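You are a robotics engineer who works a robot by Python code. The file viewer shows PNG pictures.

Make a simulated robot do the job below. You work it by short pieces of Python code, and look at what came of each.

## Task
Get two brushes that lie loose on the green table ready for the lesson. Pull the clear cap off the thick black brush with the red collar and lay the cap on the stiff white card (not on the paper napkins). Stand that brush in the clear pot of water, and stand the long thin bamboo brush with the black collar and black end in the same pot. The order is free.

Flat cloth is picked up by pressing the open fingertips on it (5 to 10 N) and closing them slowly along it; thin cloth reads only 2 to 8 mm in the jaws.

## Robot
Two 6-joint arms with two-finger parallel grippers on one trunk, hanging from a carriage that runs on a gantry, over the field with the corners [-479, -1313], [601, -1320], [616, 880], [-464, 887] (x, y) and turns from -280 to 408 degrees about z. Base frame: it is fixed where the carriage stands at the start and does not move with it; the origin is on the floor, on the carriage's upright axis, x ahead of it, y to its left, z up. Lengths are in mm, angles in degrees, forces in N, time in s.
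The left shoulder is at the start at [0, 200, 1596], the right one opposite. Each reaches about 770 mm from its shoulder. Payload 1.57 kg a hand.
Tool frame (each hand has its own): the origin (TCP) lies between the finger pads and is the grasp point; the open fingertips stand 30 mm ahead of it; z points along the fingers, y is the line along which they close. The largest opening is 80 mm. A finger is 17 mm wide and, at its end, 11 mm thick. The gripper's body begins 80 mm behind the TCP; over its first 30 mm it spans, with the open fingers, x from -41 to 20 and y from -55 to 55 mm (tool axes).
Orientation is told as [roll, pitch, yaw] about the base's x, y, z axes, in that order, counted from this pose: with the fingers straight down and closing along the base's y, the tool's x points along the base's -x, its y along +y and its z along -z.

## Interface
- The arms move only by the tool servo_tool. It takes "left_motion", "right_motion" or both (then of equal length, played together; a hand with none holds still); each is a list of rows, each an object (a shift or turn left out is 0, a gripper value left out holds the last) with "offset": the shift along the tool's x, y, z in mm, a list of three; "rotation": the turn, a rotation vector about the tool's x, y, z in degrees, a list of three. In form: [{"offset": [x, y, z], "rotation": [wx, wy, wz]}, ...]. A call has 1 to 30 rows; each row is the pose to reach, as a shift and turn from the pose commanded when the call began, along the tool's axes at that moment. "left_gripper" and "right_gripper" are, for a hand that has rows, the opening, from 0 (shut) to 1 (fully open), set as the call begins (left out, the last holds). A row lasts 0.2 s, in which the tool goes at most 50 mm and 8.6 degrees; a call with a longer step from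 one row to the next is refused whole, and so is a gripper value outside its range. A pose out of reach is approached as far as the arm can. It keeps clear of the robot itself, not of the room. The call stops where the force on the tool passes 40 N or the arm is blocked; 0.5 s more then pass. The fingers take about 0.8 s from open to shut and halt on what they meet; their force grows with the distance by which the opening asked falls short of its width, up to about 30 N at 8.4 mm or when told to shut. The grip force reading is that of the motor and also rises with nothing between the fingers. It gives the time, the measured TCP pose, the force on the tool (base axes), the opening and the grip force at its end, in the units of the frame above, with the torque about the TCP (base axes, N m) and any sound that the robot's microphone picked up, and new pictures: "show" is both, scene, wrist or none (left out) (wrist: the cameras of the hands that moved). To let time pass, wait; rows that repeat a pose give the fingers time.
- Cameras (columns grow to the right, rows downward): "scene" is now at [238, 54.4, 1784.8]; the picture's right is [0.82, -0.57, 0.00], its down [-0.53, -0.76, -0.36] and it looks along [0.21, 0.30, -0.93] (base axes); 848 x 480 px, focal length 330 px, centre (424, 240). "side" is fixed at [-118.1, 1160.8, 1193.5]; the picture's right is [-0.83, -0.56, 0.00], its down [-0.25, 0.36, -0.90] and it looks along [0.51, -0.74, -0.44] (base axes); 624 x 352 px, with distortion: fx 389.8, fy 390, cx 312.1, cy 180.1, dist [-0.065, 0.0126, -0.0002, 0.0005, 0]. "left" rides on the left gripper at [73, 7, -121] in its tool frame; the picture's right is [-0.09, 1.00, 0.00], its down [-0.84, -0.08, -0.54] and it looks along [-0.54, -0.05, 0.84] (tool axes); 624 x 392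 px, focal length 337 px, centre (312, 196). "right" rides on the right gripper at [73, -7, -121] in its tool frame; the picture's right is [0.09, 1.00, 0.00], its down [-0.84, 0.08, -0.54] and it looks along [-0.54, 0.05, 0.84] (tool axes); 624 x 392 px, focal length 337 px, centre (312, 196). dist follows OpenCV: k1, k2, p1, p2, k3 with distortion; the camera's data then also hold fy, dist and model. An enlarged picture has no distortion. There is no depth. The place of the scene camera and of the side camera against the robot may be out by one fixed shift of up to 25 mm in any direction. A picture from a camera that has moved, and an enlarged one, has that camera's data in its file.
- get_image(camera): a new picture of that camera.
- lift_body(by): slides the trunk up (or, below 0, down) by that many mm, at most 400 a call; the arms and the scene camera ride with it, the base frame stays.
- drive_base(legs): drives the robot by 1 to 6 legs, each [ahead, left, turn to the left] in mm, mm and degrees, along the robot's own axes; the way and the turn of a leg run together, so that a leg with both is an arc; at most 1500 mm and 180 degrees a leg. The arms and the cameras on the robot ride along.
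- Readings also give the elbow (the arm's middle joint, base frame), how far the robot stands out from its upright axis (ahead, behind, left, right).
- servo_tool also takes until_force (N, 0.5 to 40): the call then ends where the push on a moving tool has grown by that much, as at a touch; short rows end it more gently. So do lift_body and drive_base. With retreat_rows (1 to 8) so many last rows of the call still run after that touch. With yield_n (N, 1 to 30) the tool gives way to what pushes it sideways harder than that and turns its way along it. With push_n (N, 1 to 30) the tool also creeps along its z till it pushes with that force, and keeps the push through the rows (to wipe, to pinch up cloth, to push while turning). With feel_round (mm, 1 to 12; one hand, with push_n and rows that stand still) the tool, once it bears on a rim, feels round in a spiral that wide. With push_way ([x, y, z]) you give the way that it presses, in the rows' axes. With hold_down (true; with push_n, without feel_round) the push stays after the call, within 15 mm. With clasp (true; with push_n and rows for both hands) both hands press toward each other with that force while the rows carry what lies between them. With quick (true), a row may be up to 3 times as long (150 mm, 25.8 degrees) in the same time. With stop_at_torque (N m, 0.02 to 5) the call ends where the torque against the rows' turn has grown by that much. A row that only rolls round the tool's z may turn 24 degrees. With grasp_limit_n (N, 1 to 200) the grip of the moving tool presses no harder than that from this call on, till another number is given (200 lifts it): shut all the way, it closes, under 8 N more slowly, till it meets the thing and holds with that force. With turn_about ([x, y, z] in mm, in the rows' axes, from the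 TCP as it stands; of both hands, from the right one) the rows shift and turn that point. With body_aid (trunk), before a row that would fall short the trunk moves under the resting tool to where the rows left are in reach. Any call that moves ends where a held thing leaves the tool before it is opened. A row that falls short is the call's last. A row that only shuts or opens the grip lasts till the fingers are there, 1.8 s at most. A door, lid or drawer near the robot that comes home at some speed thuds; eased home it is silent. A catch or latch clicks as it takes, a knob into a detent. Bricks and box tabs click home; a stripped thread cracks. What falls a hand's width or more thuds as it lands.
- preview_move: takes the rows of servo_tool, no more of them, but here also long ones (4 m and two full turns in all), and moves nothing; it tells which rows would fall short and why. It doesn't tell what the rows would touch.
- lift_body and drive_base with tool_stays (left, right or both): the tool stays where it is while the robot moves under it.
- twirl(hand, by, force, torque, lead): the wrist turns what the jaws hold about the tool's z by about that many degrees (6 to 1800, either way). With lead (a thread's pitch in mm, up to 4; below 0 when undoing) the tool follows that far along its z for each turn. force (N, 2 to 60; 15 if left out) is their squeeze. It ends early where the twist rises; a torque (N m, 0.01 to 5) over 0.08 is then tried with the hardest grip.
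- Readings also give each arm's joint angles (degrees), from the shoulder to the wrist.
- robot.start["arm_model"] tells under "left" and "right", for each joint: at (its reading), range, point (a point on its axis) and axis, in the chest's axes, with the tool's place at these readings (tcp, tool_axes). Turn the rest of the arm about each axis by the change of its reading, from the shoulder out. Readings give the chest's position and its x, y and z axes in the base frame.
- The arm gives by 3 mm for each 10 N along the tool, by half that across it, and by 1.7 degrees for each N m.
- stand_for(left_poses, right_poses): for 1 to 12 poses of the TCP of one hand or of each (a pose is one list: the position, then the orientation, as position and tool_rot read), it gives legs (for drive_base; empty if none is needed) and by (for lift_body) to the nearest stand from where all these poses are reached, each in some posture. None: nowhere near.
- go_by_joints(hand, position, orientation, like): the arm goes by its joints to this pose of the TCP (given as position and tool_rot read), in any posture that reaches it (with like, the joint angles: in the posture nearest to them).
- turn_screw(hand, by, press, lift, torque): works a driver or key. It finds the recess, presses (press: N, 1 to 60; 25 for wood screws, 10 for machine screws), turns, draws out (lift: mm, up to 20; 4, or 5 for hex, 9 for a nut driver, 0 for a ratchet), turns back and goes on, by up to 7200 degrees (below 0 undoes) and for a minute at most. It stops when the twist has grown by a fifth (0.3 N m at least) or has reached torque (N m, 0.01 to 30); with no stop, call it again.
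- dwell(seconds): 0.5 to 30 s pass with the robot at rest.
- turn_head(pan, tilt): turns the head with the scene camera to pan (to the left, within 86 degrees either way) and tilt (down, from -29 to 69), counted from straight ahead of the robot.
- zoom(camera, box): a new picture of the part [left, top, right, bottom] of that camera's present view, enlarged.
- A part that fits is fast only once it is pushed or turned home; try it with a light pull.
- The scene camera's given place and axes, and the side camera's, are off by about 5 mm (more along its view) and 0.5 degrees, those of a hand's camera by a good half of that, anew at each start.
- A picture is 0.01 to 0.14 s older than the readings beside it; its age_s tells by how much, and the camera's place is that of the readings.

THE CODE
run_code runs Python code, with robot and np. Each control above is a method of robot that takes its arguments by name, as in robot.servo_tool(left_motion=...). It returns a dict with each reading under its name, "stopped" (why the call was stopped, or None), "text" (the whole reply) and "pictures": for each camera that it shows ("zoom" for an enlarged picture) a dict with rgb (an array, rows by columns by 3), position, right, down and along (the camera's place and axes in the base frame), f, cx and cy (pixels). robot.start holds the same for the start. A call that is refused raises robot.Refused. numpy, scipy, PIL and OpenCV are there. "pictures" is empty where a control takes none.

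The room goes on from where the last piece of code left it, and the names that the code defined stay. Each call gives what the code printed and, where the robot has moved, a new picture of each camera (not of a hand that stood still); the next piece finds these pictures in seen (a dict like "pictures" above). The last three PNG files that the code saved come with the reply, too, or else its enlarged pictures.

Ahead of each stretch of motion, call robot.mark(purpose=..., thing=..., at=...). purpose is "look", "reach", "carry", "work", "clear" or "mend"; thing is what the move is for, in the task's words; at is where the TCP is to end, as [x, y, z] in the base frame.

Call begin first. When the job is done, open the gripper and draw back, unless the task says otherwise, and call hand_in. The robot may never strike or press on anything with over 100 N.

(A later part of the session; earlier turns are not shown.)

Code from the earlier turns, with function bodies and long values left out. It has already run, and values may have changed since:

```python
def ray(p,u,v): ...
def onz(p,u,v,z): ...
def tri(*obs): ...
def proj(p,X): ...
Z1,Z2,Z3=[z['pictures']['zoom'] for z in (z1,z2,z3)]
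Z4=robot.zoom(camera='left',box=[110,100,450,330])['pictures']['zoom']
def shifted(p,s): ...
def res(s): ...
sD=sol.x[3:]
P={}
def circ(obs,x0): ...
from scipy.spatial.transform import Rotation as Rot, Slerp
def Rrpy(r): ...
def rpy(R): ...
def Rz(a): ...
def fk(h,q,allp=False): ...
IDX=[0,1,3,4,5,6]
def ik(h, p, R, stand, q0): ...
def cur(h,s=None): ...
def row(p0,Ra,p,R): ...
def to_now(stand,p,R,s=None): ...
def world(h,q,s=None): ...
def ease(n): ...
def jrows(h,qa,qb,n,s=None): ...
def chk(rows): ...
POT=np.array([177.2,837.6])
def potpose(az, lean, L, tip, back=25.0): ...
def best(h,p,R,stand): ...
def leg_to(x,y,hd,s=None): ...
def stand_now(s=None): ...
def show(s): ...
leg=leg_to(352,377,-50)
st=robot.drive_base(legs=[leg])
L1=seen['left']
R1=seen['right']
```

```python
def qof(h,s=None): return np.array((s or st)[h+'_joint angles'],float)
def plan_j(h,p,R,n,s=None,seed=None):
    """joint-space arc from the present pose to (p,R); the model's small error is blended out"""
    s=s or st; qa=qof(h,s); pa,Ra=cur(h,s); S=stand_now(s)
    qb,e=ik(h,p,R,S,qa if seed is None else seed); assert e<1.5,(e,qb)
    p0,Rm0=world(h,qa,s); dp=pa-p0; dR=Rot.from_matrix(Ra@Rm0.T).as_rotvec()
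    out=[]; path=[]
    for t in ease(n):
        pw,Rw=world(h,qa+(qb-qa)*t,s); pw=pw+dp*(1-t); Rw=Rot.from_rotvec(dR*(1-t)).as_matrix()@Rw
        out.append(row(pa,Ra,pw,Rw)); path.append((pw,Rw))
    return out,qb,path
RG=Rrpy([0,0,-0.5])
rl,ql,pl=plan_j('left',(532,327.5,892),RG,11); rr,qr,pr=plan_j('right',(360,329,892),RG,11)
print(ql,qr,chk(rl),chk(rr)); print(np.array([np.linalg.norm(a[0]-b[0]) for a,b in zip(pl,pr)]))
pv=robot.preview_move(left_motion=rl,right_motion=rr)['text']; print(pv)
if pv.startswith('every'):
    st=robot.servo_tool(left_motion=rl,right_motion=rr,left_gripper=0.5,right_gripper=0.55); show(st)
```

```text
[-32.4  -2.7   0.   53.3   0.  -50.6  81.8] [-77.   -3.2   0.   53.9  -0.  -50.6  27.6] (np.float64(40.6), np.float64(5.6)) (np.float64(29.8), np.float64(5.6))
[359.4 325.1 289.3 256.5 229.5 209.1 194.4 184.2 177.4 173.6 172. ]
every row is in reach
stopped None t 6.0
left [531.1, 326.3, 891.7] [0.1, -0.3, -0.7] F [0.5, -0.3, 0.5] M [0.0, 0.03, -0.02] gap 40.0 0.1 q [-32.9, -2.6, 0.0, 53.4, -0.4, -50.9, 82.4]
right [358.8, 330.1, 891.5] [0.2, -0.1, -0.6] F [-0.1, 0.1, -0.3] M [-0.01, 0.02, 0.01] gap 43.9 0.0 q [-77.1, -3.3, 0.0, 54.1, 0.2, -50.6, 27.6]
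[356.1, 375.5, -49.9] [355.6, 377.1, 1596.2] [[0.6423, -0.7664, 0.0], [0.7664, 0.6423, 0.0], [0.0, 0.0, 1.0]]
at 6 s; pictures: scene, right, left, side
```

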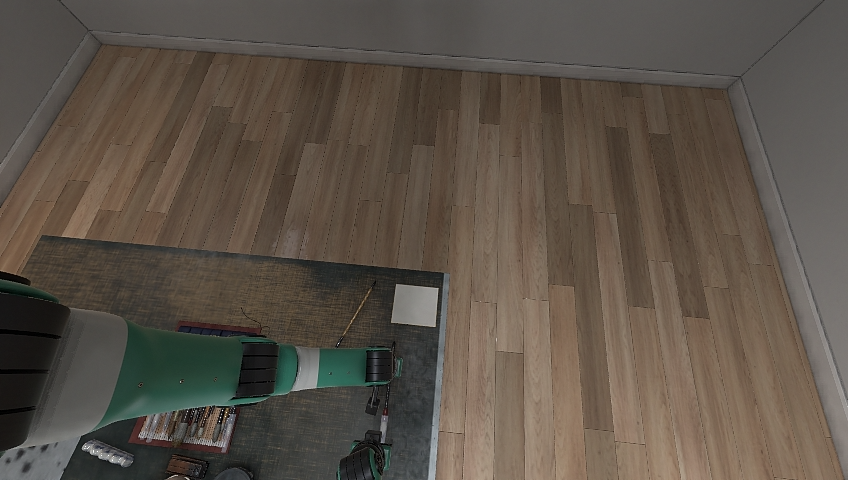

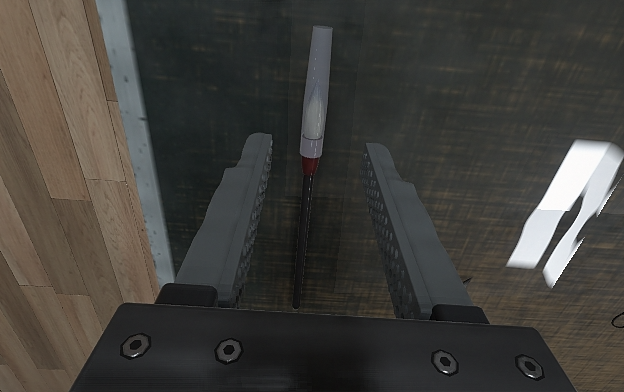

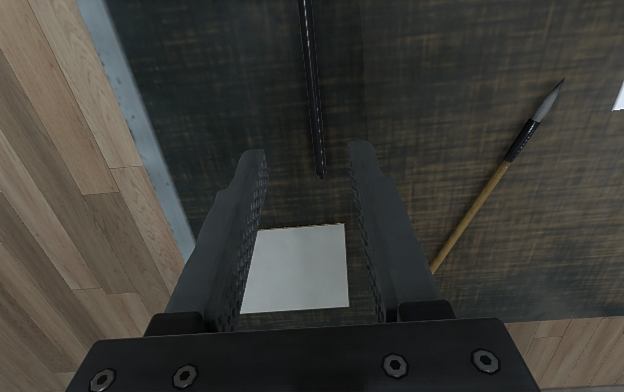

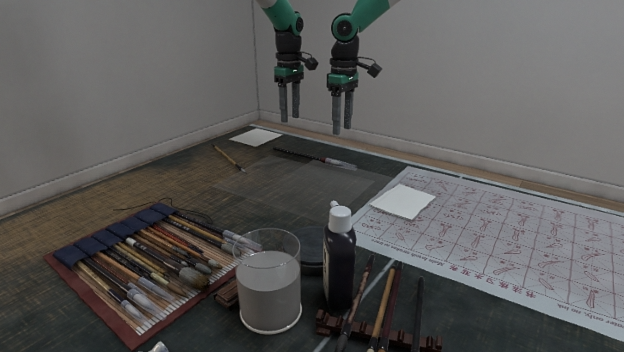

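```python
L2=seen['left'];R2=seen['right']; st2=st
print('capend',onz(R2,322.5,27,773),'mouth',onz(R2,311,155,770.5),'collar',onz(R2,309,174,770),'butt',onz(R2,296.5,308,765.5))
print('L handle',onz(L2,305,0,768),onz(L2,313,90,767),onz(L2,321,177,765.5))
print('bam',onz(L2,564,78,766),onz(L2,509,160,766),onz(L2,434,269,765))
print('card',[onz(L2,*u,763.5) for u in [(257,230),(344,223),(349,306),(240,314)]])
print(tri((L2,564,78),(Z4,559,295),(shifted(Z3,sD),163,239)),tri((L2,509,160),(Z4,519,353),(shifted(Z3,sD),126,210)))
print(tri((L2,321,177),(R2,296.5,308),(Z4,330.5,364),(shifted(Z3,sD),252,152)))
print(tri((R2,322.5,27),(Z4,268,35),(shifted(Z3,sD),542,220)))
# where the fingertips should show
for h,p in (('left',L2),('right',R2)):
    pp,R=cur(h); g=st[h+'_finger_gap']/2
    print(h,[proj(p,pp+R@np.array([x,y,30])) for x in (8.5,-8.5) for y in (-g,g)])
ZL=robot.zoom(camera='left',box=[220,100,400,213])['pictures']['zoom']
ZR=robot.zoom(camera='right',box=[225,100,405,213])['pictures']['zoom']
```

```text
capend [311.2 333.2 773. ] mouth [403.6 333.2 770.5] collar [421.3 333.  770. ] butt [595.8 332.4 765.5]
L handle [469.3 329.2 768. ] [525.8 328.4 767. ] [599.2 327.6 765.5]
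bam [536.4 507.  766. ] [599.2 481.8 766. ] [719.3 432.6 765. ]
card [array([651.2, 262.5, 763.5]), array([651.6, 344.4, 763.5]), array([769. , 343.8, 763.5]), array([769.5, 219.7, 763.5])]
(array([535.8, 507. , 765.7]), [0.7, 1.0, 0.5]) (array([599.2, 481.4, 765.1]), [0.9, 0.8, 0.2])
(array([597.5, 328.9, 765.3]), [2.0, 3.7, 2.1, 0.5])
(array([310.7, 331.5, 774.7]), [1.6, 1.6, 1.0])
left [array([268.2, 143.1]), array([350.9, 136. ]), array([273.6, 173.8]), array([351.9, 167.4])]
right [array([268.8, 134.7]), array([358.9, 142.4]), array([268. , 165.9]), array([353.4, 172.8])]
at 6 s; pictures: 035_zoom.png, 036_zoom.png
```

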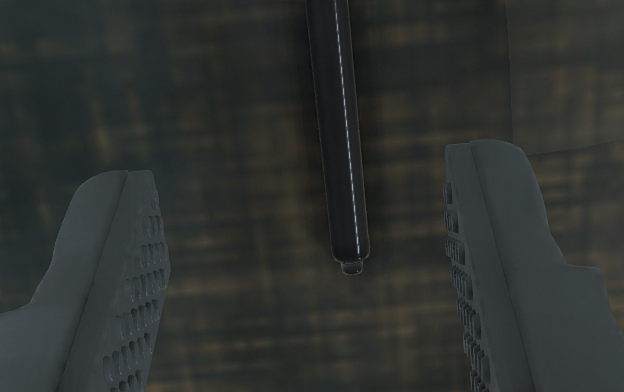

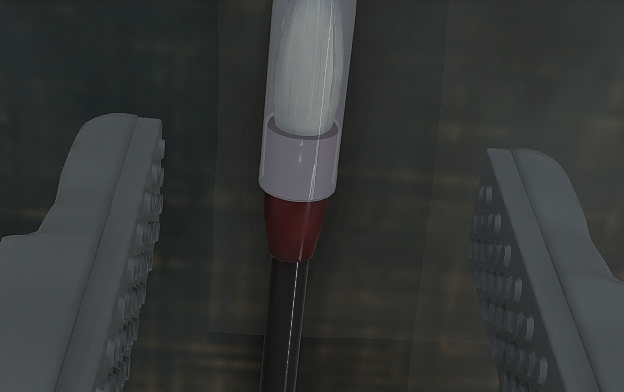

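```python
st=robot.lift_body(by=-87); show(st)
```

```text
stopped None t 7.6
left [531.5, 326.9, 806.0] [0.2, -0.2, -0.8] F [-0.5, 0.2, -0.1] M [-0.03, -0.03, -0.03] gap 40.0 0.0 q [-32.7, -2.7, 0.0, 53.6, -0.2, -50.9, 82.1]
right [358.4, 330.7, 806.1] [0.3, 0.0, -0.7] F [0.0, 0.6, -0.1] M [0.02, 0.0, -0.01] gap 43.9 0.0 q [-77.1, -3.4, 0.0, 54.2, 0.3, -50.7, 27.6]
[356.1, 375.5, -49.9] [356.1, 376.9, 1507.9] [[0.6423, -0.7664, 0.0], [0.7664, 0.6423, 0.0], [0.0, 0.0, 1.0]]
at 8 s; pictures: scene, right, left, side
```

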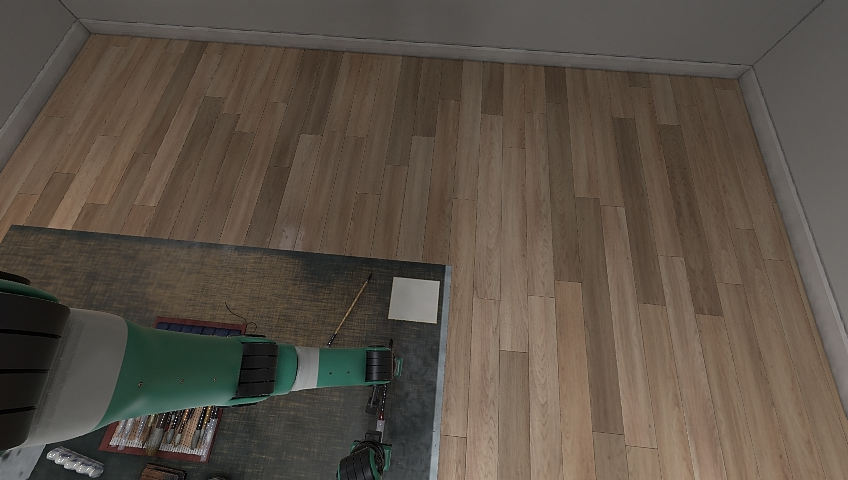

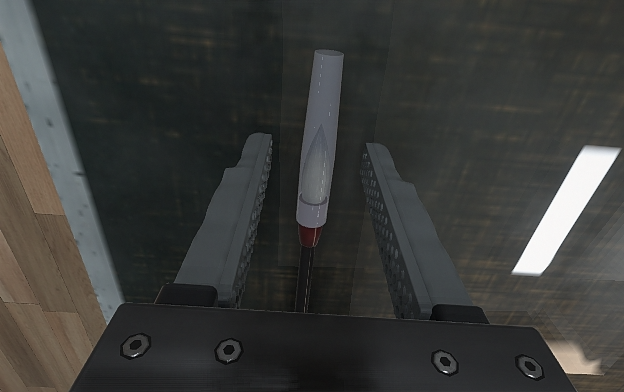

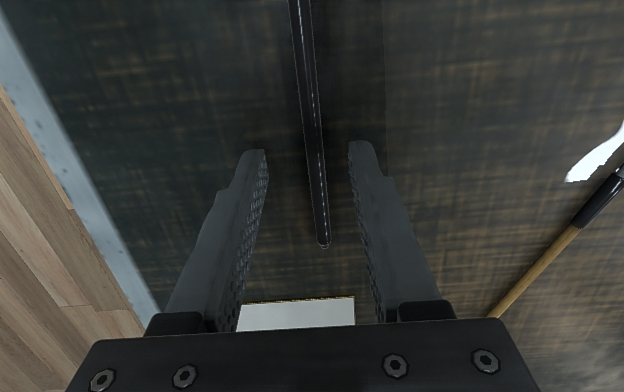

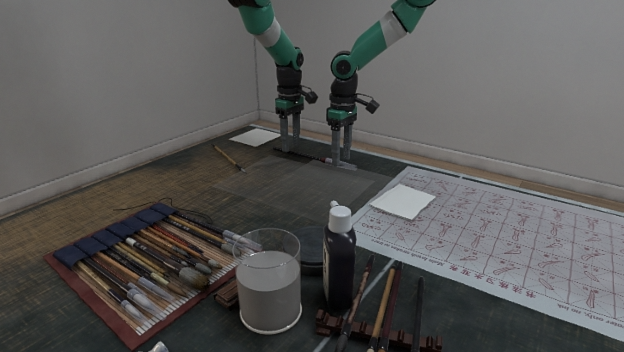

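```python
L3=seen['left'];R3=seen['right']
print('capend',onz(R3,329,53,773),'mouth',onz(R3,311,222,770.5),'collar',onz(R3,308.5,245,770))
print('L handle',onz(L3,299,0,768),onz(L3,313,145,767),onz(L3,323,243,765.5))
print(tri((R2,322.5,27),(R3,329,53)),tri((L2,321,177),(L3,323.5,246)))
print(tri((L2,344,223),(L3,354,296)),tri((L2,509,160),(L3,577,225)))
ZL=robot.zoom(camera='left',box=[220,110,420,260])['pictures']['zoom']
ZR=robot.zoom(camera='right',box=[200,40,430,260])['pictures']['zoom']
ZS=robot.zoom(camera='side',box=[262,122,366,180])['pictures']['zoom']
```

```text
capend [310.8 333.  773. ] mouth [403.2 332.6 770.5] collar [421.2 332.5 770. ]
L handle [465.4 327.8 768. ] [529.8 326.7 767. ] [597.1 326.  765.5]
(array([311.9, 333.4, 766.5]), [0.0, 0.0]) (array([598.1, 326.9, 767.3]), [0.8, 0.8])
(array([653.9, 344.1, 760.5]), [0.5, 0.5]) (array([603.5, 484.7, 759.9]), [1.0, 1.0])
at 8 s; pictures: 039_zoom.png, 040_zoom.png, 041_zoom.png
```

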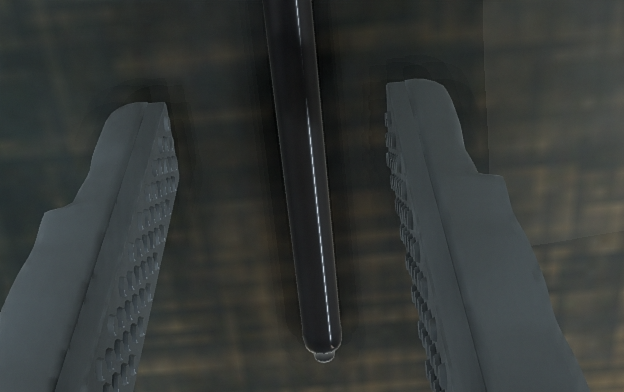

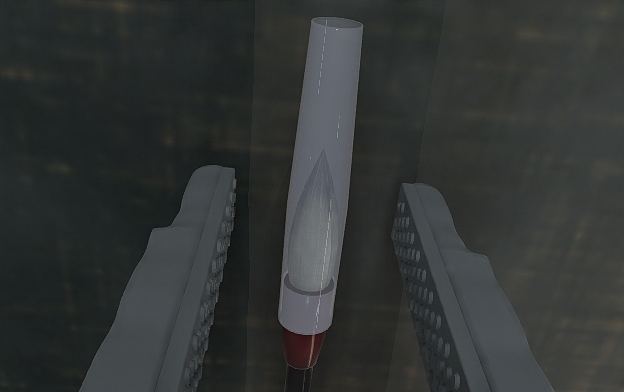

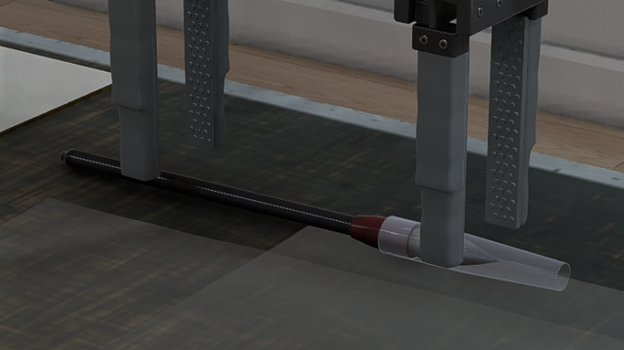

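```python
def rows_world(h,ds,s=None):
    p,R=cur(h,s); return [row(p,R,p+np.array(d,float),R) for d in ds]
dl=[(0,.7,-4),(0,1.4,-8),(0,1.5,-10.5)]+[(0,1.5,-11.5-i) for i in range(9)]
dr=[(1,0,-4),(1.5,0,-8),(1.5,0,-10.5)]+[(1.5,0,-12)]*9
st=robot.servo_tool(left_motion=rows_world('left',dl),right_motion=rows_world('right',dr),until_force=2.5); show(st)
```

```text
stopped stopped in row 10 (left hand): the force on the tool changed by as much as was asked; the commanded pose now lies on the row's line, as far along as the tool got t 10.2
left [531.2, 328.1, 789.9] [0.2, -0.2, -0.8] F [-0.6, 0.4, -0.2] M [-0.01, -0.02, 0.0] gap 40.0 0.0 q [-32.7, 1.2, 0.0, 42.9, -0.3, -44.1, 82.2]
right [360.0, 330.6, 794.0] [0.3, 0.0, -0.7] F [0.4, 0.1, -0.2] M [0.03, -0.01, 0.0] gap 43.9 0.0 q [-76.9, -0.3, 0.0, 46.2, 0.3, -45.7, 27.3]
[356.1, 375.5, -49.9] [356.0, 376.9, 1508.0] [[0.6423, -0.7664, 0.0], [0.7664, 0.6423, 0.0], [0.0, 0.0, 1.0]]
at 10 s; pictures: scene, right, left, side
```

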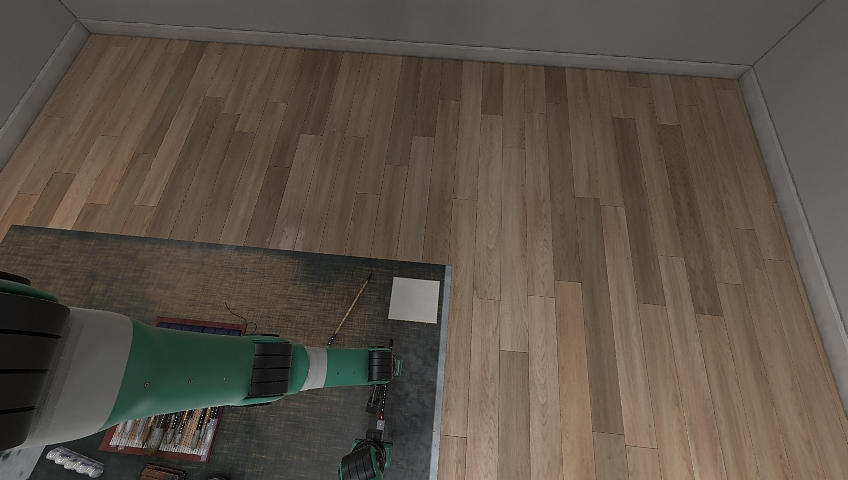

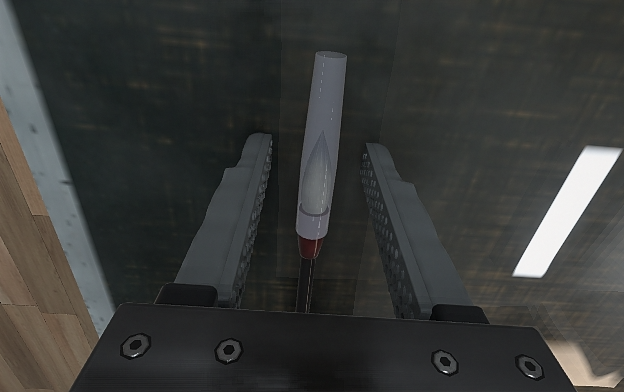

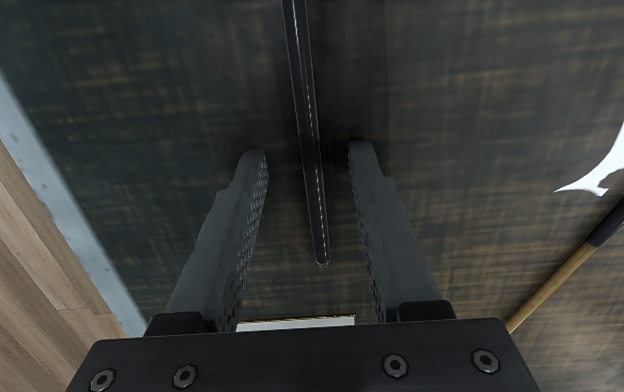

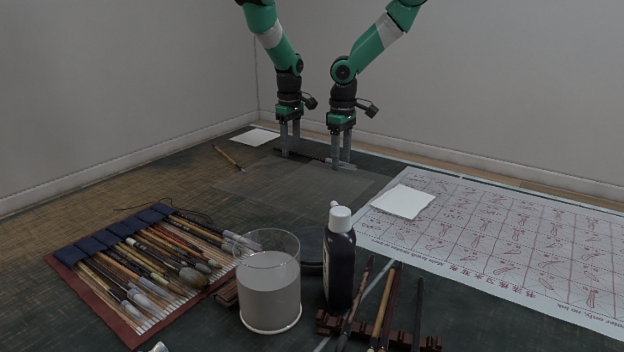

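```python
st=robot.servo_tool(left_motion=rows_world('left',[(0,0.2,0.7)]*5),right_motion=rows_world('right',[(0,-0.2,-1.5)]*5),left_gripper=0,right_gripper=0,grasp_limit_n=22); show(st)
```

```text
stopped None t 11.7
left [531.0, 328.3, 790.1] [0.2, -0.3, -0.4] F [0.6, -0.7, -0.4] M [-0.05, 0.03, 0.02] gap 7.9 21.8 q [-32.7, 0.9, 0.0, 43.6, -0.3, -44.6, 82.6]
right [359.7, 330.3, 792.3] [0.2, 0.0, -0.7] F [0.8, -0.4, 0.1] M [-0.02, 0.01, -0.05] gap 16.3 21.6 q [-76.9, -0.1, 0.0, 45.5, 0.3, -45.3, 27.3]
[356.1, 375.5, -49.9] [356.0, 376.9, 1508.1] [[0.6423, -0.7664, 0.0], [0.7664, 0.6423, 0.0], [0.0, 0.0, 1.0]]
at 12 s; pictures: scene, right, left, side
```

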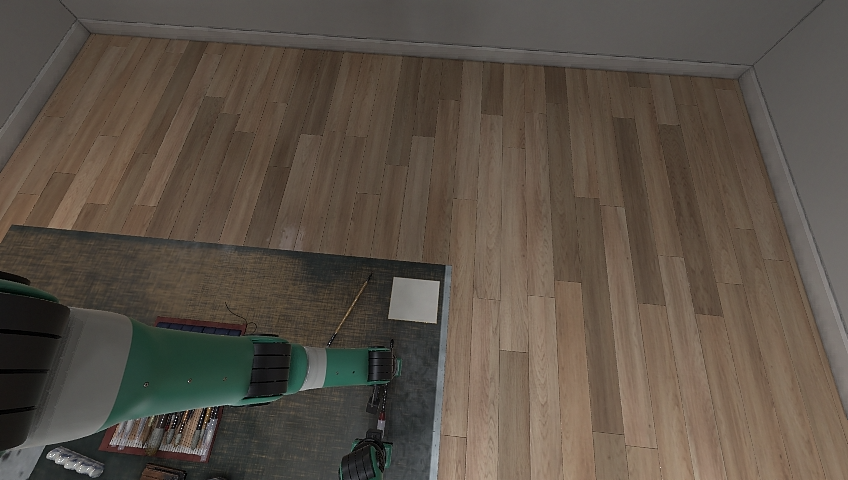

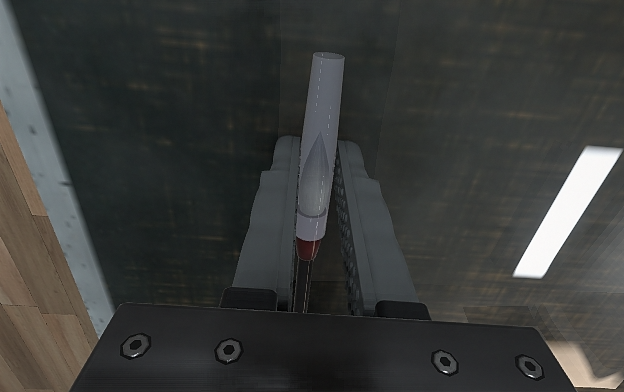

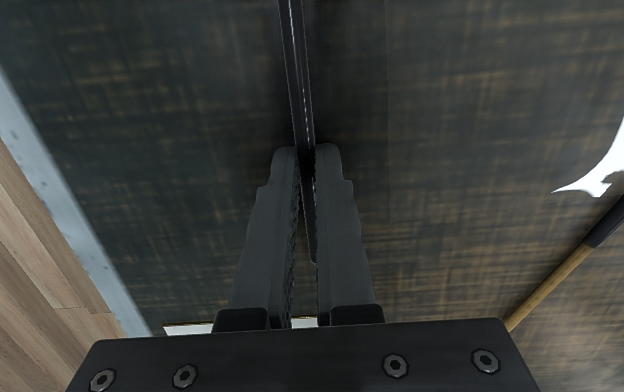

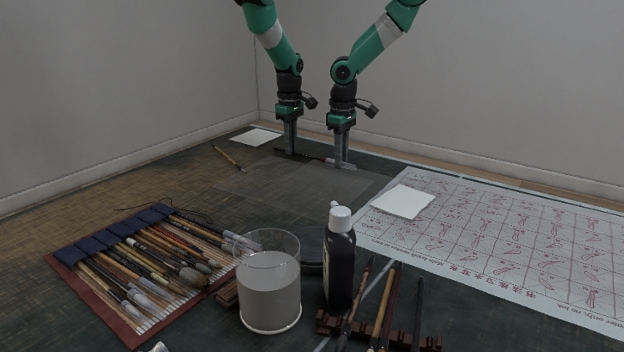

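```python
GL=cur('left');GR=cur('right')
robot.mark(purpose='work',thing='clear cap, pulled off the thick black brush',at=[322,331,863])
st=robot.lift_body(by=70); show(st)
u=np.array([-1,0.012,0.024]);u/=np.linalg.norm(u)
prof=[1.5,3.5,6,9,13,19,27,37,49,61,72,80,84]
rl=rows_world('left',[-u*d*0.55 for d in prof]); rr=rows_world('right',[u*d*0.45 for d in prof])
pv=robot.preview_move(left_motion=rl,right_motion=rr)['text']; print(pv)
if pv.startswith('every') and st['stopped'] is None and st['left_finger_gap']>6 and st['right_finger_gap']>13:
    st=robot.servo_tool(left_motion=rl,right_motion=rr); print(st['text'])
    ZS=robot.zoom(camera='side',box=[250,90,390,170])['pictures']['zoom']
```

```text
stopped None t 13.1
left [532.2, 327.7, 860.4] [0.0, -0.2, -0.5] F [-1.1, 1.0, 1.0] M [0.01, -0.02, -0.03] gap 7.9 21.0 q [-32.7, 1.1, 0.0, 43.0, -0.3, -44.2, 82.5]
right [360.1, 329.0, 862.8] [0.2, 0.0, -0.7] F [-0.3, -0.1, 0.3] M [0.0, 0.01, -0.02] gap 16.4 17.8 q [-76.8, 0.2, 0.0, 44.9, 0.3, -45.0, 27.3]
[356.1, 375.5, -49.9] [354.7, 376.8, 1579.8] [[0.6423, -0.7664, 0.0], [0.7664, 0.6423, 0.0], [0.0, 0.0, 1.0]]
every row is in reach
time: 16.2
left_position: [575.8, 328.0, 860.5]
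left_tool_rot: [0.1, -0.3, -0.4]
left_contact_force: [0.8, 0.0, -0.2]
left_moment: [0.0, -0.02, 0.03]
left_finger_gap: 7.9
left_finger_force: 21.4
left_joint angles: [-19.0, 4.3, 0.0, 38.5, -0.3, -42.9, 68.9]
left_elbow: [526.7, 453.8, 1278.7]
right_position: [322.4, 330.6, 863.3]
right_tool_rot: [0.3, 0.0, -0.7]
right_contact_force: [-0.9, 0.1, 0.1]
right_moment: [0.01, 0.01, 0.02]
right_finger_gap: 16.4
right_finger_force: 18.0
right_joint angles: [-83.8, -6.8, 0.0, 53.3, 0.3, -46.3, 34.3]
right_elbow: [201.1, 245.6, 1275.3]
left joints allow a turn about the tool's z of: [240.0, -100.0]
right joints allow a turn about the tool's z of: [130.0, -200.0]
trunk travel left (down, up): [-579.0, 57.0]
robot x, y, heading: [356.1, 375.5, -49.9]
stands out: [278.0, 94.0, 280.0, 270.0]
chest position: [354.7, 376.8, 1579.6]
chest axes: [[0.6423, -0.7664, 0.0], [0.7664, 0.6423, 0.0], [0.0001, 0.0, 1.0]]
head pan, tilt: [55.1, 68.8]
heard: pop
at 16 s; pictures: scene, right, left, side, 049_zoom.png
```

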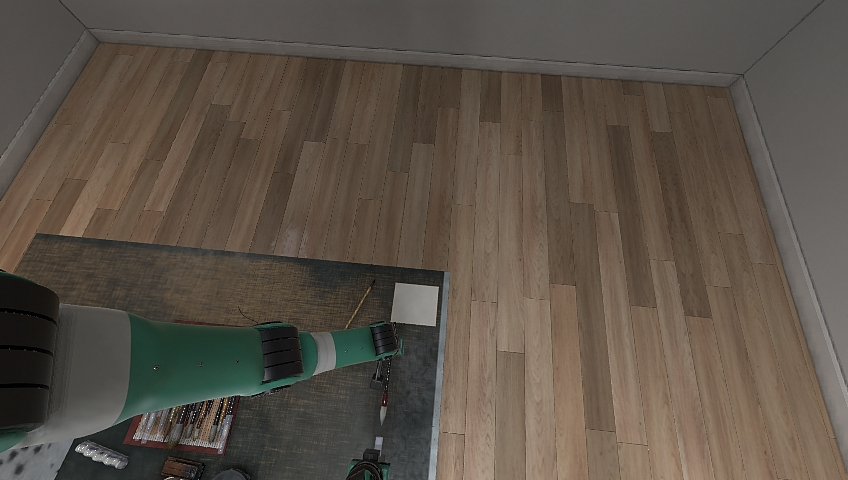

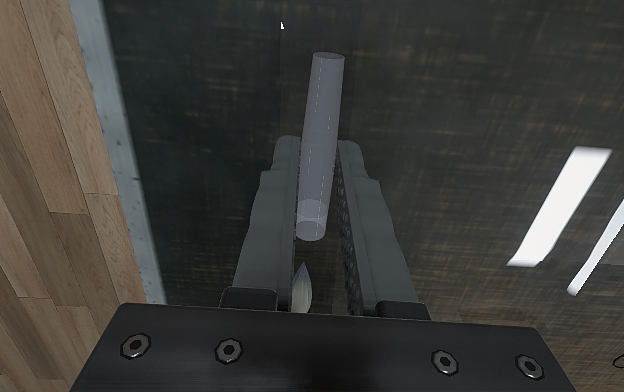

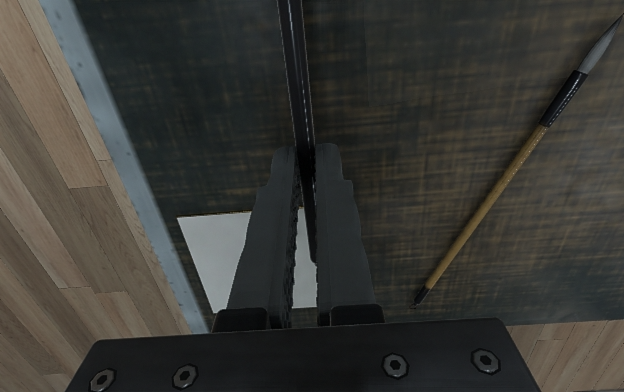

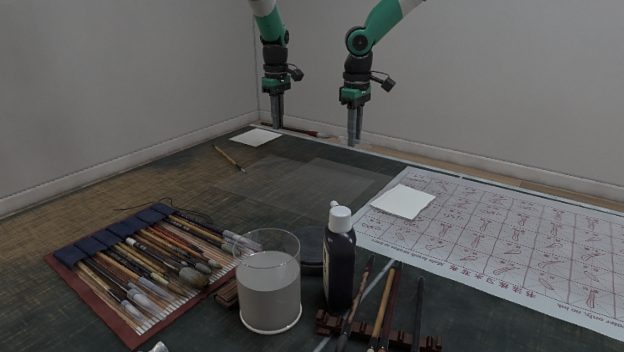

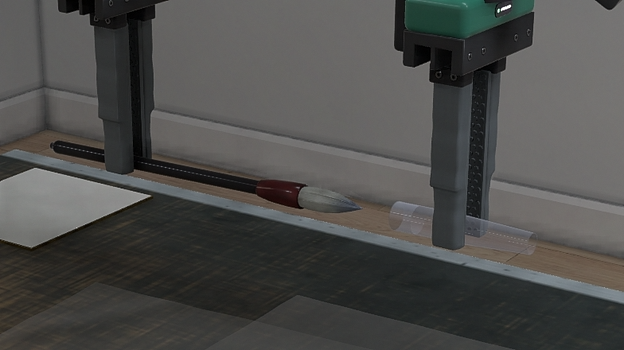

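```python
L4=seen['left']
print('bam',onz(L4,622,17,765.5),onz(L4,545,125,765),onz(L4,427,288,764.5),onz(L4,418,302,764.5))
D9=shifted(ZS,sD)
print('tip',tri((D9,361,208),(seen['right'],304,261)), cur('left')[0])
def ikm(h,p,R,S,sg):
    q,e=ik(h,p,R,S,np.array([0,10,0,65,sg*80,-35,-sg*80])); return q,e
for Cs in [(470,600,135),(440,560,125),(500,640,145),(450,620,135)]:
    print(Cs)
    for h,azs in [('left',(115,130,140)),('right',(170,185,200))]:
        for az in azs:
            o=[]
            for cz,tz,lean in ([(1578,905,12),(1488,815,12),(1488,767,20)] if h=='left' else [(1488,905,12),(1488,767,20)]):
                p,R=potpose(az,lean,187,[*POT,tz])
                c=[ikm(h,p,R,(*Cs,cz),sg) for sg in (1,-1)]
                c=[x for x in c if x[1]<1 and x[0][5]<0]
                o.append(np.round(c[0][0][IDX]).astype(int).tolist() if c else None)
            print('  ',h,az,o)
```

```text
bam [538.1 506.4 765.5] [600. 481. 765.] [752.7 416.  764.5] [771.4 409.1 764.5]
tip (array([389.1, 329.8, 840.8]), [1.2, 1.2]) [575.8 328.  860.5]
(470, 600, 135)
   left 115 [[-26, -5, 69, -156, -15, 158], [-26, -5, 69, -156, -15, 158], [-25, 6, 49, -160, -16, 163]]
   left 130 [[-40, -1, 65, -107, -36, 119], [-40, -1, 65, -107, -36, 119], [-35, 9, 44, -113, -31, 128]]
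   left 140 [[-46, 4, 59, -97, -50, 116], [-46, 4, 59, -97, -50, 116], [-41, 15, 36, -103, -44, 127]]
   right 170 [[-30, -5, 93, 26, -11, -26], None]
   right 185 [[-18, -2, 89, 72, -33, -76], [-22, 23, 20, 130, -35, -146]]
   right 200 [[-10, 5, 81, 78, -55, -86], None]
(440, 560, 125)
   left 115 [[-32, -4, 68, -121, -25, 128], [-32, -4, 68, -121, -25, 128], [-29, 6, 49, -128, -22, 136]]
   left 130 [[-43, 2, 61, -99, -47, 116], [-43, 2, 61, -99, -47, 116], [-37, 12, 40, -104, -41, 125]]
   left 140 [None, None, [-41, 21, 24, -99, -52, 132]]
   right 170 [[-25, -2, 89, 63, -22, -66], None]
   right 185 [[-16, 4, 83, 77, -45, -83], None]
   right 200 [None, None]
(500, 640, 145)
   left 115 [[-20, -3, 67, 145, -17, -148], [-20, -3, 67, 145, -17, -148], [-22, 8, 46, 153, -17, -157]]
   left 130 [[-35, -2, 66, -124, -23, 131], [-35, -2, 66, -124, -23, 131], [-32, 9, 45, -133, -22, 141]]
   left 140 [[-43, 1, 62, -105, -38, 118], [-43, 1, 62, -105, -38, 118], [-38, 13, 39, -113, -34, 130]]
   right 170 [[-35, -6, 94, -47, -14, 48], [-34, 15, 36, -155, -21, 160]]
   right 185 [[-22, -5, 93, 60, -20, -63], [-25, 15, 35, 142, -24, -150]]
   right 200 [[-12, 0, 87, 76, -44, -81], None]
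(450, 620, 135)
   left 115 [[-30, -10, 73, -143, -17, 147], [-30, -10, 73, -143, -17, 147], [-29, 0, 57, -147, -15, 151]]
   left 130 [[-45, -5, 69, -103, -40, 116], [-45, -5, 69, -103, -40, 116], [-40, 4, 52, -106, -34, 122]]
   left 140 [[-52, 0, 64, -94, -55, 114], [-52, 0, 64, -94, -55, 114], [-45, 9, 45, -96, -46, 121]]
   right 170 [[-34, -10, 97, 5, -9, -6], None]
   right 185 [[-21, -7, 95, 70, -31, -74], [-24, 12, 41, 121, -28, -134]]
   right 200 [[-11, 0, 87, 77, -54, -85], [-17, 24, 18, 109, -48, -138]]
at 16 s; pictures: none, as the robot has not moved
```

```python
robot.mark(purpose='carry',thing='clear cap, to the stiff white card',at=[710,277,795])
leg=leg_to(506,549,10); print(leg)
st=robot.drive_base(legs=[leg]); show(st)
# plan (no motion yet)
TIPL=np.array([187.,0,21.]); BUTL=np.array([-67.,0,25.5])
Cs=(470,600,135)
p,R=potpose(127,12,187,[*POT,905]); qLup,e=ikm('left',p,R,(*Cs,1578),-1); print(qLup,e)
pw,Rw=world('left',qLup)
rl,ql,pl=plan_j('left',pw,Rw,20,seed=qLup)
rr,qr,pr=plan_j('right',(711,277,865),Rrpy([0,0,-68]),20)
print(ql,qr,chk(rl),chk(rr))
for (a,Ra),(b,Rb) in zip(pl,pr): print(a,'tip',a+Ra@TIPL,'butt',a+Ra@BUTL,'right',b)
print(robot.preview_move(left_motion=rl,right_motion=rr)['text'])
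```

```text
[85.54949341399201, 224.3108230537421, 59.9]
stopped None t 19.4
left [660.3, 719.1, 859.7] [0.2, -0.1, 59.8] F [0.5, -0.3, -1.0] M [0.0, -0.02, 0.03] gap 7.9 21.3 q [-19.1, 4.3, 0.0, 38.5, -0.3, -42.9, 69.0]
right [529.7, 499.4, 863.1] [0.2, 0.0, 59.5] F [-0.1, 0.3, -0.4] M [0.0, 0.0, 0.0] gap 16.4 18.6 q [-83.8, -6.8, 0.0, 53.3, 0.3, -46.3, 34.3]
[508.3, 552.0, 10.0] [506.7, 550.3, 1579.2] [[0.9846, 0.175, 0.0], [-0.175, 0.9846, 0.0], [0.0, 0.0, 1.0]]
[ -37.6   -2.5    0.    66.2 -111.4  -31.3  121.4] 0.0
[ -37.6   -2.5    0.    66.2 -111.4  -31.3  121.4] [ 34.3   1.2   0.   44.9  -0.  -46.1  43.7] (np.float64(25.1), np.float64(6.0)) (np.float64(21.8), np.float64(8.0))
[666.3 724.8 861.1] tip [568.9 566.4 832.1] butt [701.8 782.8 838.5] right [538.3 500.9 863.1]
[674.2 731.5 863.5] tip [573.3 577.4 825. ] butt [712.1 789.3 844.4] right [549.2 502.1 863. ]
[684.1 738.6 867. ] tip [579.7 590.1 817.6] butt [724.6 795.8 852.1] right [562.1 502.4 863. ]
[696.2 745.6 872.1] tip [588.6 604.  810.5] butt [739.4 801.9 861.9] right [576.8 501.5 863. ]
[710.1 752.1 878.8] tip [600.3 618.8 804.2] butt [756.1 806.9 874. ] right [592.9 498.7 863. ]
[725.8 757.4 887.5] tip [614.8 633.6 799.3] butt [774.3 810.1 888.3] right [610.1 493.8 863. ]
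[742.8 761.  898.1] tip [632.2 647.8 796.4] butt [793.6 811.1 905. ] right [627.6 486.5 863.1]
[760.7 762.5 910.7] tip [652.  660.7 795.7] butt [813.4 809.4 923.7] right [645.  476.5 863.1]
[778.9 761.7 925.2] tip [673.8 671.7 797.6] butt [832.8 804.8 944.3] right [661.7 463.9 863.2]
[796.7 758.3 941.2] tip [696.9 680.4 802. ] butt [851.3 797.3 966.4] right [676.9 448.8 863.3]
[813.6 752.4 958.5] tip [720.6 686.4 808.8] butt [868.3 787.  989.4] right [690.3 431.7 863.4]
[829.1 744.3 976.5] tip [744.1 689.6 817.8] butt [ 883.2  774.3 1012.7] right [701.4 412.9 863.6]
[842.8 734.3 994.8] tip [766.7 690.  828.5] butt [ 895.7  759.7 1035.9] right [709.9 393.1 863.8]
[ 854.4  722.7 1012.9] tip [787.7 688.1 840.4] butt [ 905.7  743.6 1058.4] right [715.8 372.8 863.9]
[ 863.8  710.3 1030.3] tip [806.7 684.1 852.9] butt [ 913.1  727.  1079.6] right [719.1 352.9 864.1]
[ 871.   697.6 1046.6] tip [823.3 678.6 865.6] butt [ 918.2  710.2 1099.1] right [720.1 333.9 864.3]
[ 876.4  685.1 1061.5] tip [837.5 672.3 877.8] butt [ 921.2  694.2 1116.6] right [719.3 316.4 864.5]
[ 880.   673.4 1074.5] tip [849.2 665.7 889. ] butt [ 922.7  679.4 1131.8] right [717.1 300.8 864.7]
[ 882.4  663.  1085.5] tip [858.4 659.3 898.9] butt [ 923.   666.4 1144.5] right [714.1 287.6 864.9]
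[ 883.7  654.4 1094.3] tip [865.4 653.7 907. ] butt [ 922.5  655.7 1154.5] right [711. 277. 865.]
every row is in reach
at 19 s; pictures: scene, right, left, side
```

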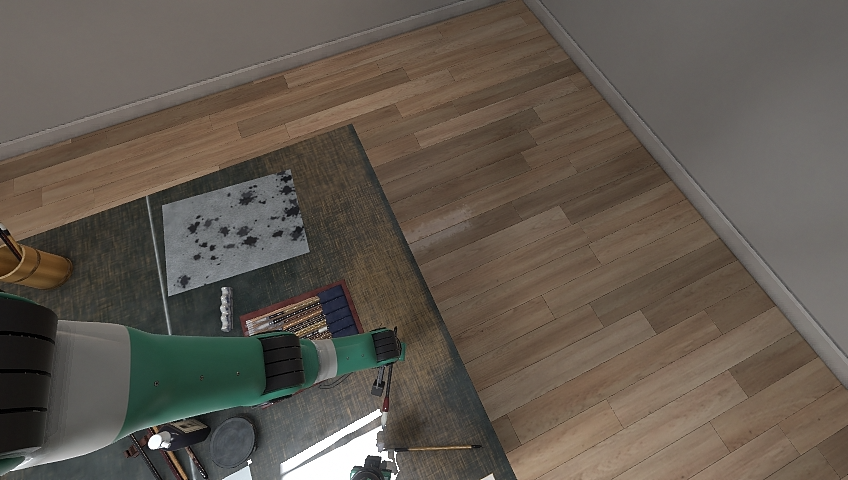

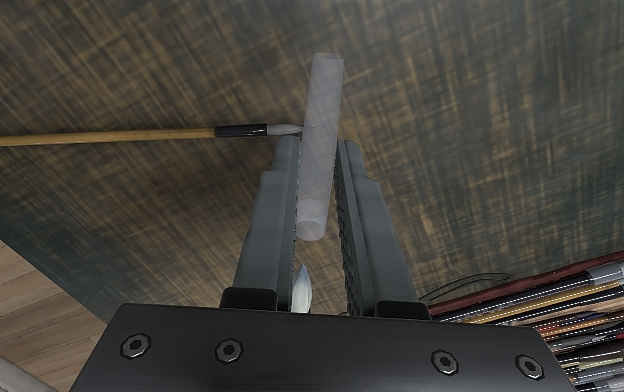

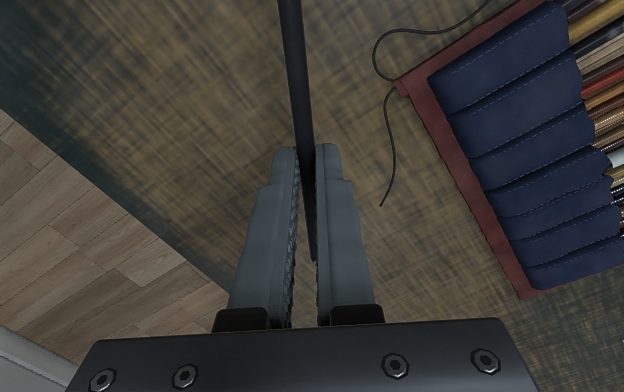

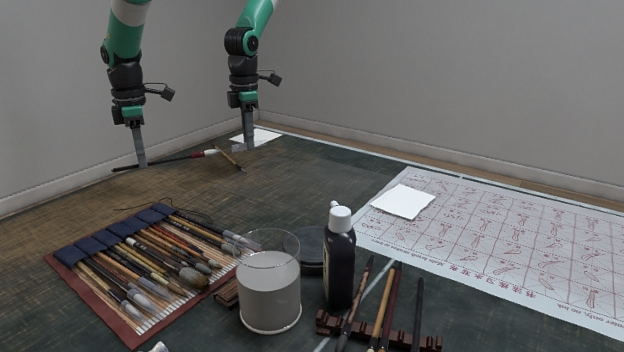

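```python
R5=seen['right']
print('bam from right',onz(R5,305,129,765.5),onz(R5,215,132,765),onz(R5,10,141,764.5))
st=robot.servo_tool(left_motion=rl,right_motion=rr); show(st)
```

```text
bam from right [539.3 508.5 765.5] [596.3 484.  765. ] [729.4 428.3 764.5]
stopped None t 23.9
left [881.5, 654.1, 1095.0] [0.2, -78.2, 1.9] F [0.4, 0.0, -0.6] M [-0.01, -0.03, 0.0] gap 7.9 21.2 q [-38.1, -2.4, 0.0, 65.9, -111.6, -31.7, 121.7]
right [710.9, 275.9, 865.7] [-0.2, 0.1, -68.1] F [0.1, -0.1, -0.8] M [0.0, 0.03, -0.03] gap 16.4 17.9 q [34.7, 1.8, 0.0, 43.9, 0.0, -45.8, 43.5]
[508.3, 552.3, 10.0] [506.7, 550.5, 1579.2] [[0.9845, 0.1754, 0.0], [-0.1754, 0.9845, 0.0], [0.0, 0.0, 1.0]]
at 24 s; pictures: scene, right, left, side
```

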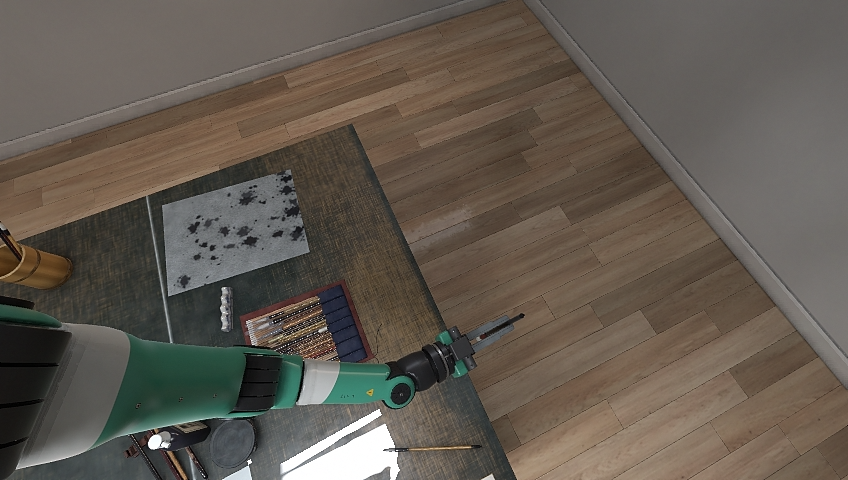

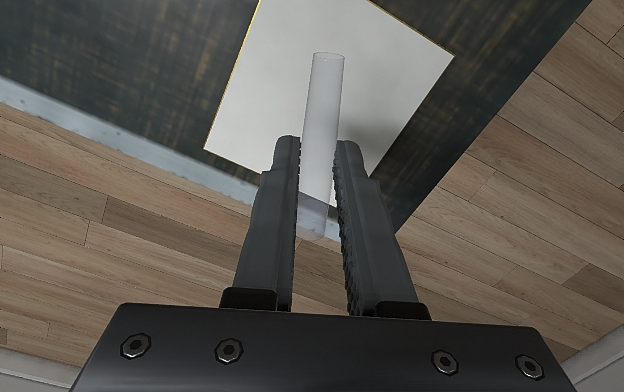

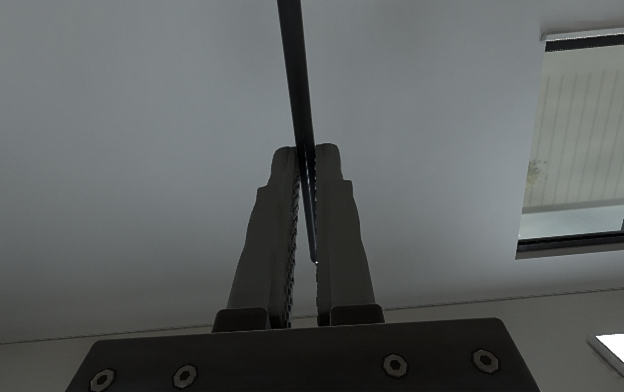

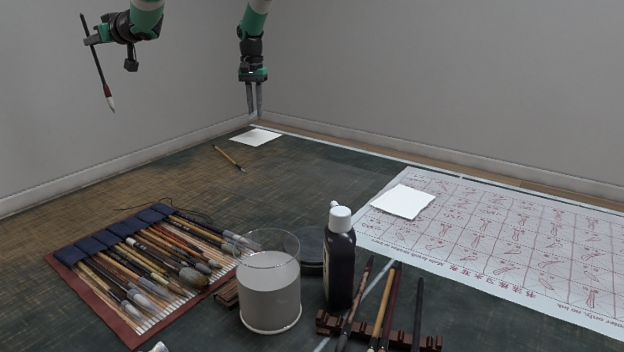

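```python
R6=seen['right']
print('card corners',onz(R6,204,148,762.5),onz(R6,455,56,762.5))
st=robot.lift_body(by=-64); show(st)
p,R=cur('right'); Rt=R@Rot.from_euler('y',-2,degrees=True).as_matrix()
zs=[z for z in np.arange(p[2]-2.5,791.9,-1.0)]
rr=[row(p,R,(p[0],p[1],z),Rt if i else R@Rot.from_euler('y',-1,degrees=True).as_matrix()) for i,z in enumerate(zs)]
st=robot.servo_tool(right_motion=rr,until_force=2.0); show(st)
ZS=robot.zoom(camera='side',box=[205,105,309,165])['pictures']['zoom']
```

```text
card corners [653.4 214.7 762.5] [773.4 346.7 762.5]
stopped None t 25.2
left [881.4, 654.0, 1030.8] [0.1, -78.2, 2.0] F [-0.1, -0.8, 0.3] M [-0.01, 0.06, 0.02] gap 7.9 20.9 q [-38.1, -2.5, 0.0, 66.2, -111.4, -31.7, 121.5]
right [710.1, 277.0, 801.6] [0.0, 0.2, -68.1] F [-0.5, -0.3, 0.4] M [0.03, 0.0, 0.03] gap 16.4 18.0 q [34.8, 1.5, 0.0, 44.7, 0.1, -46.3, 43.4]
[508.3, 552.3, 10.0] [505.7, 550.6, 1515.6] [[0.9845, 0.1754, 0.0], [-0.1754, 0.9845, 0.0], [0.0, 0.0, 1.0]]
stopped stopped in row 8 (right hand): the force on the tool changed by as much as was asked; the commanded pose now lies on the row's line, as far along as the tool got t 27.4
left [881.6, 653.9, 1030.6] [0.0, -78.2, 2.0] F [0.0, 0.1, -0.1] M [-0.01, 0.01, 0.02] gap 7.9 21.5 q [-38.1, -2.4, 0.0, 66.0, -111.5, -31.8, 121.6]
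right [709.9, 277.3, 794.2] [0.0, -1.8, -68.3] F [-0.4, -0.4, 0.0] M [-0.03, 0.0, -0.04] gap 16.4 18.0 q [32.9, 2.4, 0.0, 40.3, -2.1, -41.4, 46.9]
[508.3, 552.2, 10.0] [505.7, 550.6, 1515.6] [[0.9845, 0.1754, 0.0], [-0.1754, 0.9845, 0.0], [0.0, 0.0, 1.0]]
at 27 s; pictures: scene, right, left, side, 058_zoom.png
```

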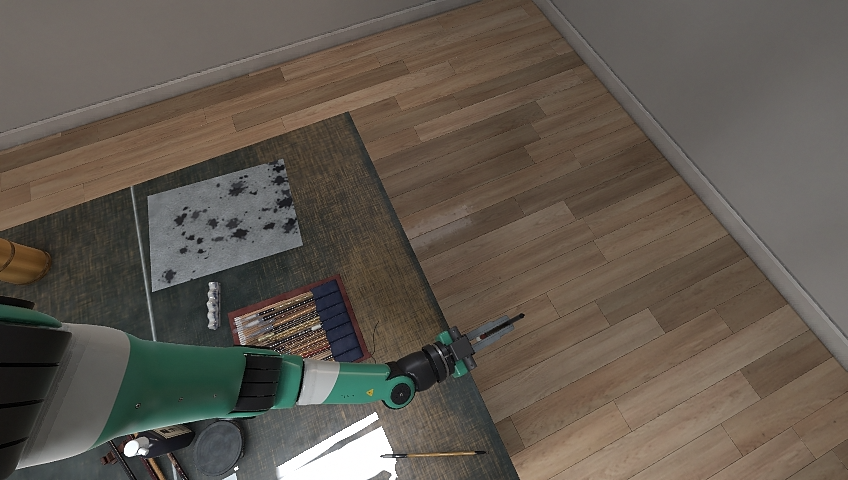

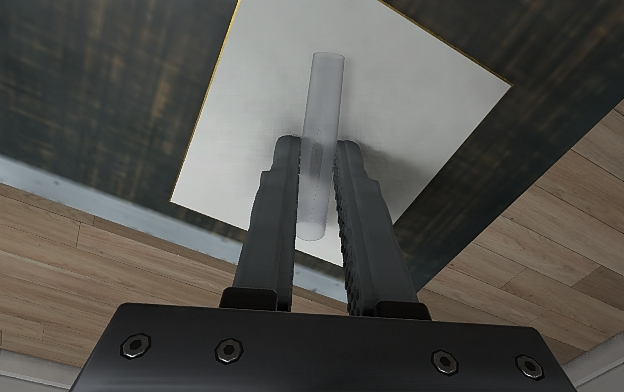

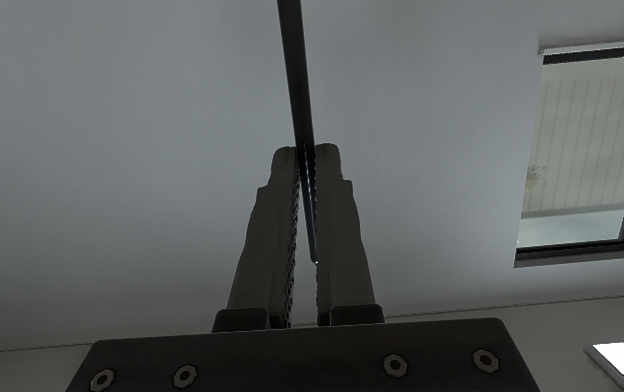

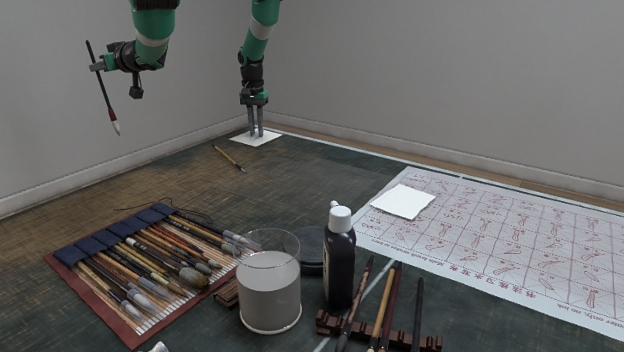

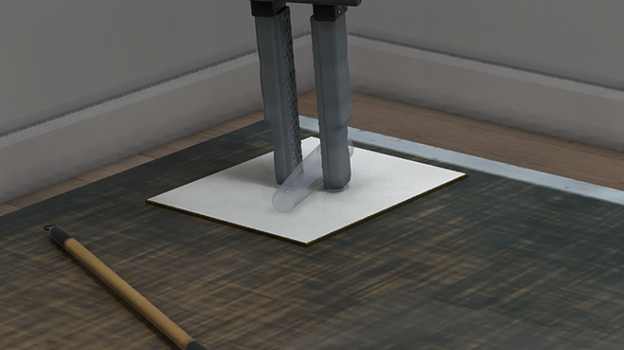

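```python
robot.mark(purpose='clear',thing='clear cap on the white card',at=[710,277,822])
p,R=cur('right'); Rv=Rrpy([0,0,-68.3])
print(ik('right',(710,277,822),Rv,stand_now(),qof('right')),ik('right',(706,437.7,820),Rrpy([0,0,-22.9]),stand_now(),qof('right')),ik('right',(706,437.7,790.3),Rrpy([0,0,-22.9]),stand_now(),qof('right')))
sl=Slerp([0,1],Rot.from_matrix([R,Rv]))
rr=[row(p,R,p+np.array([0,0,dz]),sl(dz/28).as_matrix()) for dz in (0,0,0.5,5,13,22,28)]
pv=robot.preview_move(right_motion=rr)['text']; print(pv)
st=robot.servo_tool(right_motion=rr,right_gripper=0.45); show(st)
if st['right_position'][2]>818:
    robot.mark(purpose='reach',thing='long thin bamboo brush',at=[706,438,790])
    rr,qr,pr=plan_j('right',(706,437.7,818),Rrpy([0,0,-22.9]),8); print(qr,chk(rr),[round(a[0][2]) for a in pr])
    pv=robot.preview_move(right_motion=rr)['text']; print(pv)
    if pv.startswith('every'):
        st=robot.servo_tool(right_motion=rr); show(st)
ZS=robot.zoom(camera='side',box=[195,110,309,180])['pictures']['zoom']
```

```text
(array([ 34.4,  -3.5,   0. ,  57.8,  -0. , -54.3,  43.9]), 0.0) (array([-16.8,  -3.3,   0. ,  56.9,  -0. , -53.6,  49.7]), 0.0) (array([-16.8,   5. ,   0. ,  35. ,  -0. , -40. ,  49.7]), 0.0)
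every row is in reach
stopped None t 29.7
left [881.5, 653.9, 1030.6] [0.1, -78.2, 2.0] F [0.3, 0.0, -0.4] M [0.01, -0.01, 0.01] gap 7.9 21.5 q [-38.1, -2.4, 0.0, 66.0, -111.6, -31.8, 121.7]
right [710.5, 276.4, 821.5] [0.0, -0.2, -68.2] F [-0.5, 0.2, 0.6] M [-0.01, 0.03, -0.01] gap 36.6 0.1 q [34.6, -3.7, 0.0, 58.1, -0.1, -54.2, 43.7]
[508.3, 552.2, 10.0] [505.6, 550.6, 1515.7] [[0.9845, 0.1754, 0.0], [-0.1754, 0.9845, 0.0], [0.0, 0.0, 1.0]]
[-16.8  -2.8   0.   55.7  -0.  -52.9  49.7] (np.float64(25.7), np.float64(7.0)) [821, 821, 820, 820, 819, 819, 818, 818]
every row is in reach
stopped None t 31.9
left [881.5, 653.8, 1030.5] [0.1, -78.2, 2.0] F [0.0, 0.0, -0.3] M [0.01, 0.01, 0.0] gap 7.9 21.2 q [-38.1, -2.4, 0.0, 66.0, -111.5, -31.8, 121.7]
right [705.1, 438.1, 818.1] [-0.1, 0.0, -22.8] F [0.0, 0.2, 0.6] M [0.01, 0.0, 0.01] gap 36.6 0.0 q [-17.0, -3.1, 0.0, 56.2, -0.2, -53.1, 49.9]
[508.3, 552.2, 10.0] [505.6, 550.6, 1515.7] [[0.9845, 0.1753, -0.0001], [-0.1753, 0.9845, 0.0], [0.0001, 0.0, 1.0]]
at 32 s; pictures: scene, right, side, 064_zoom.png
```

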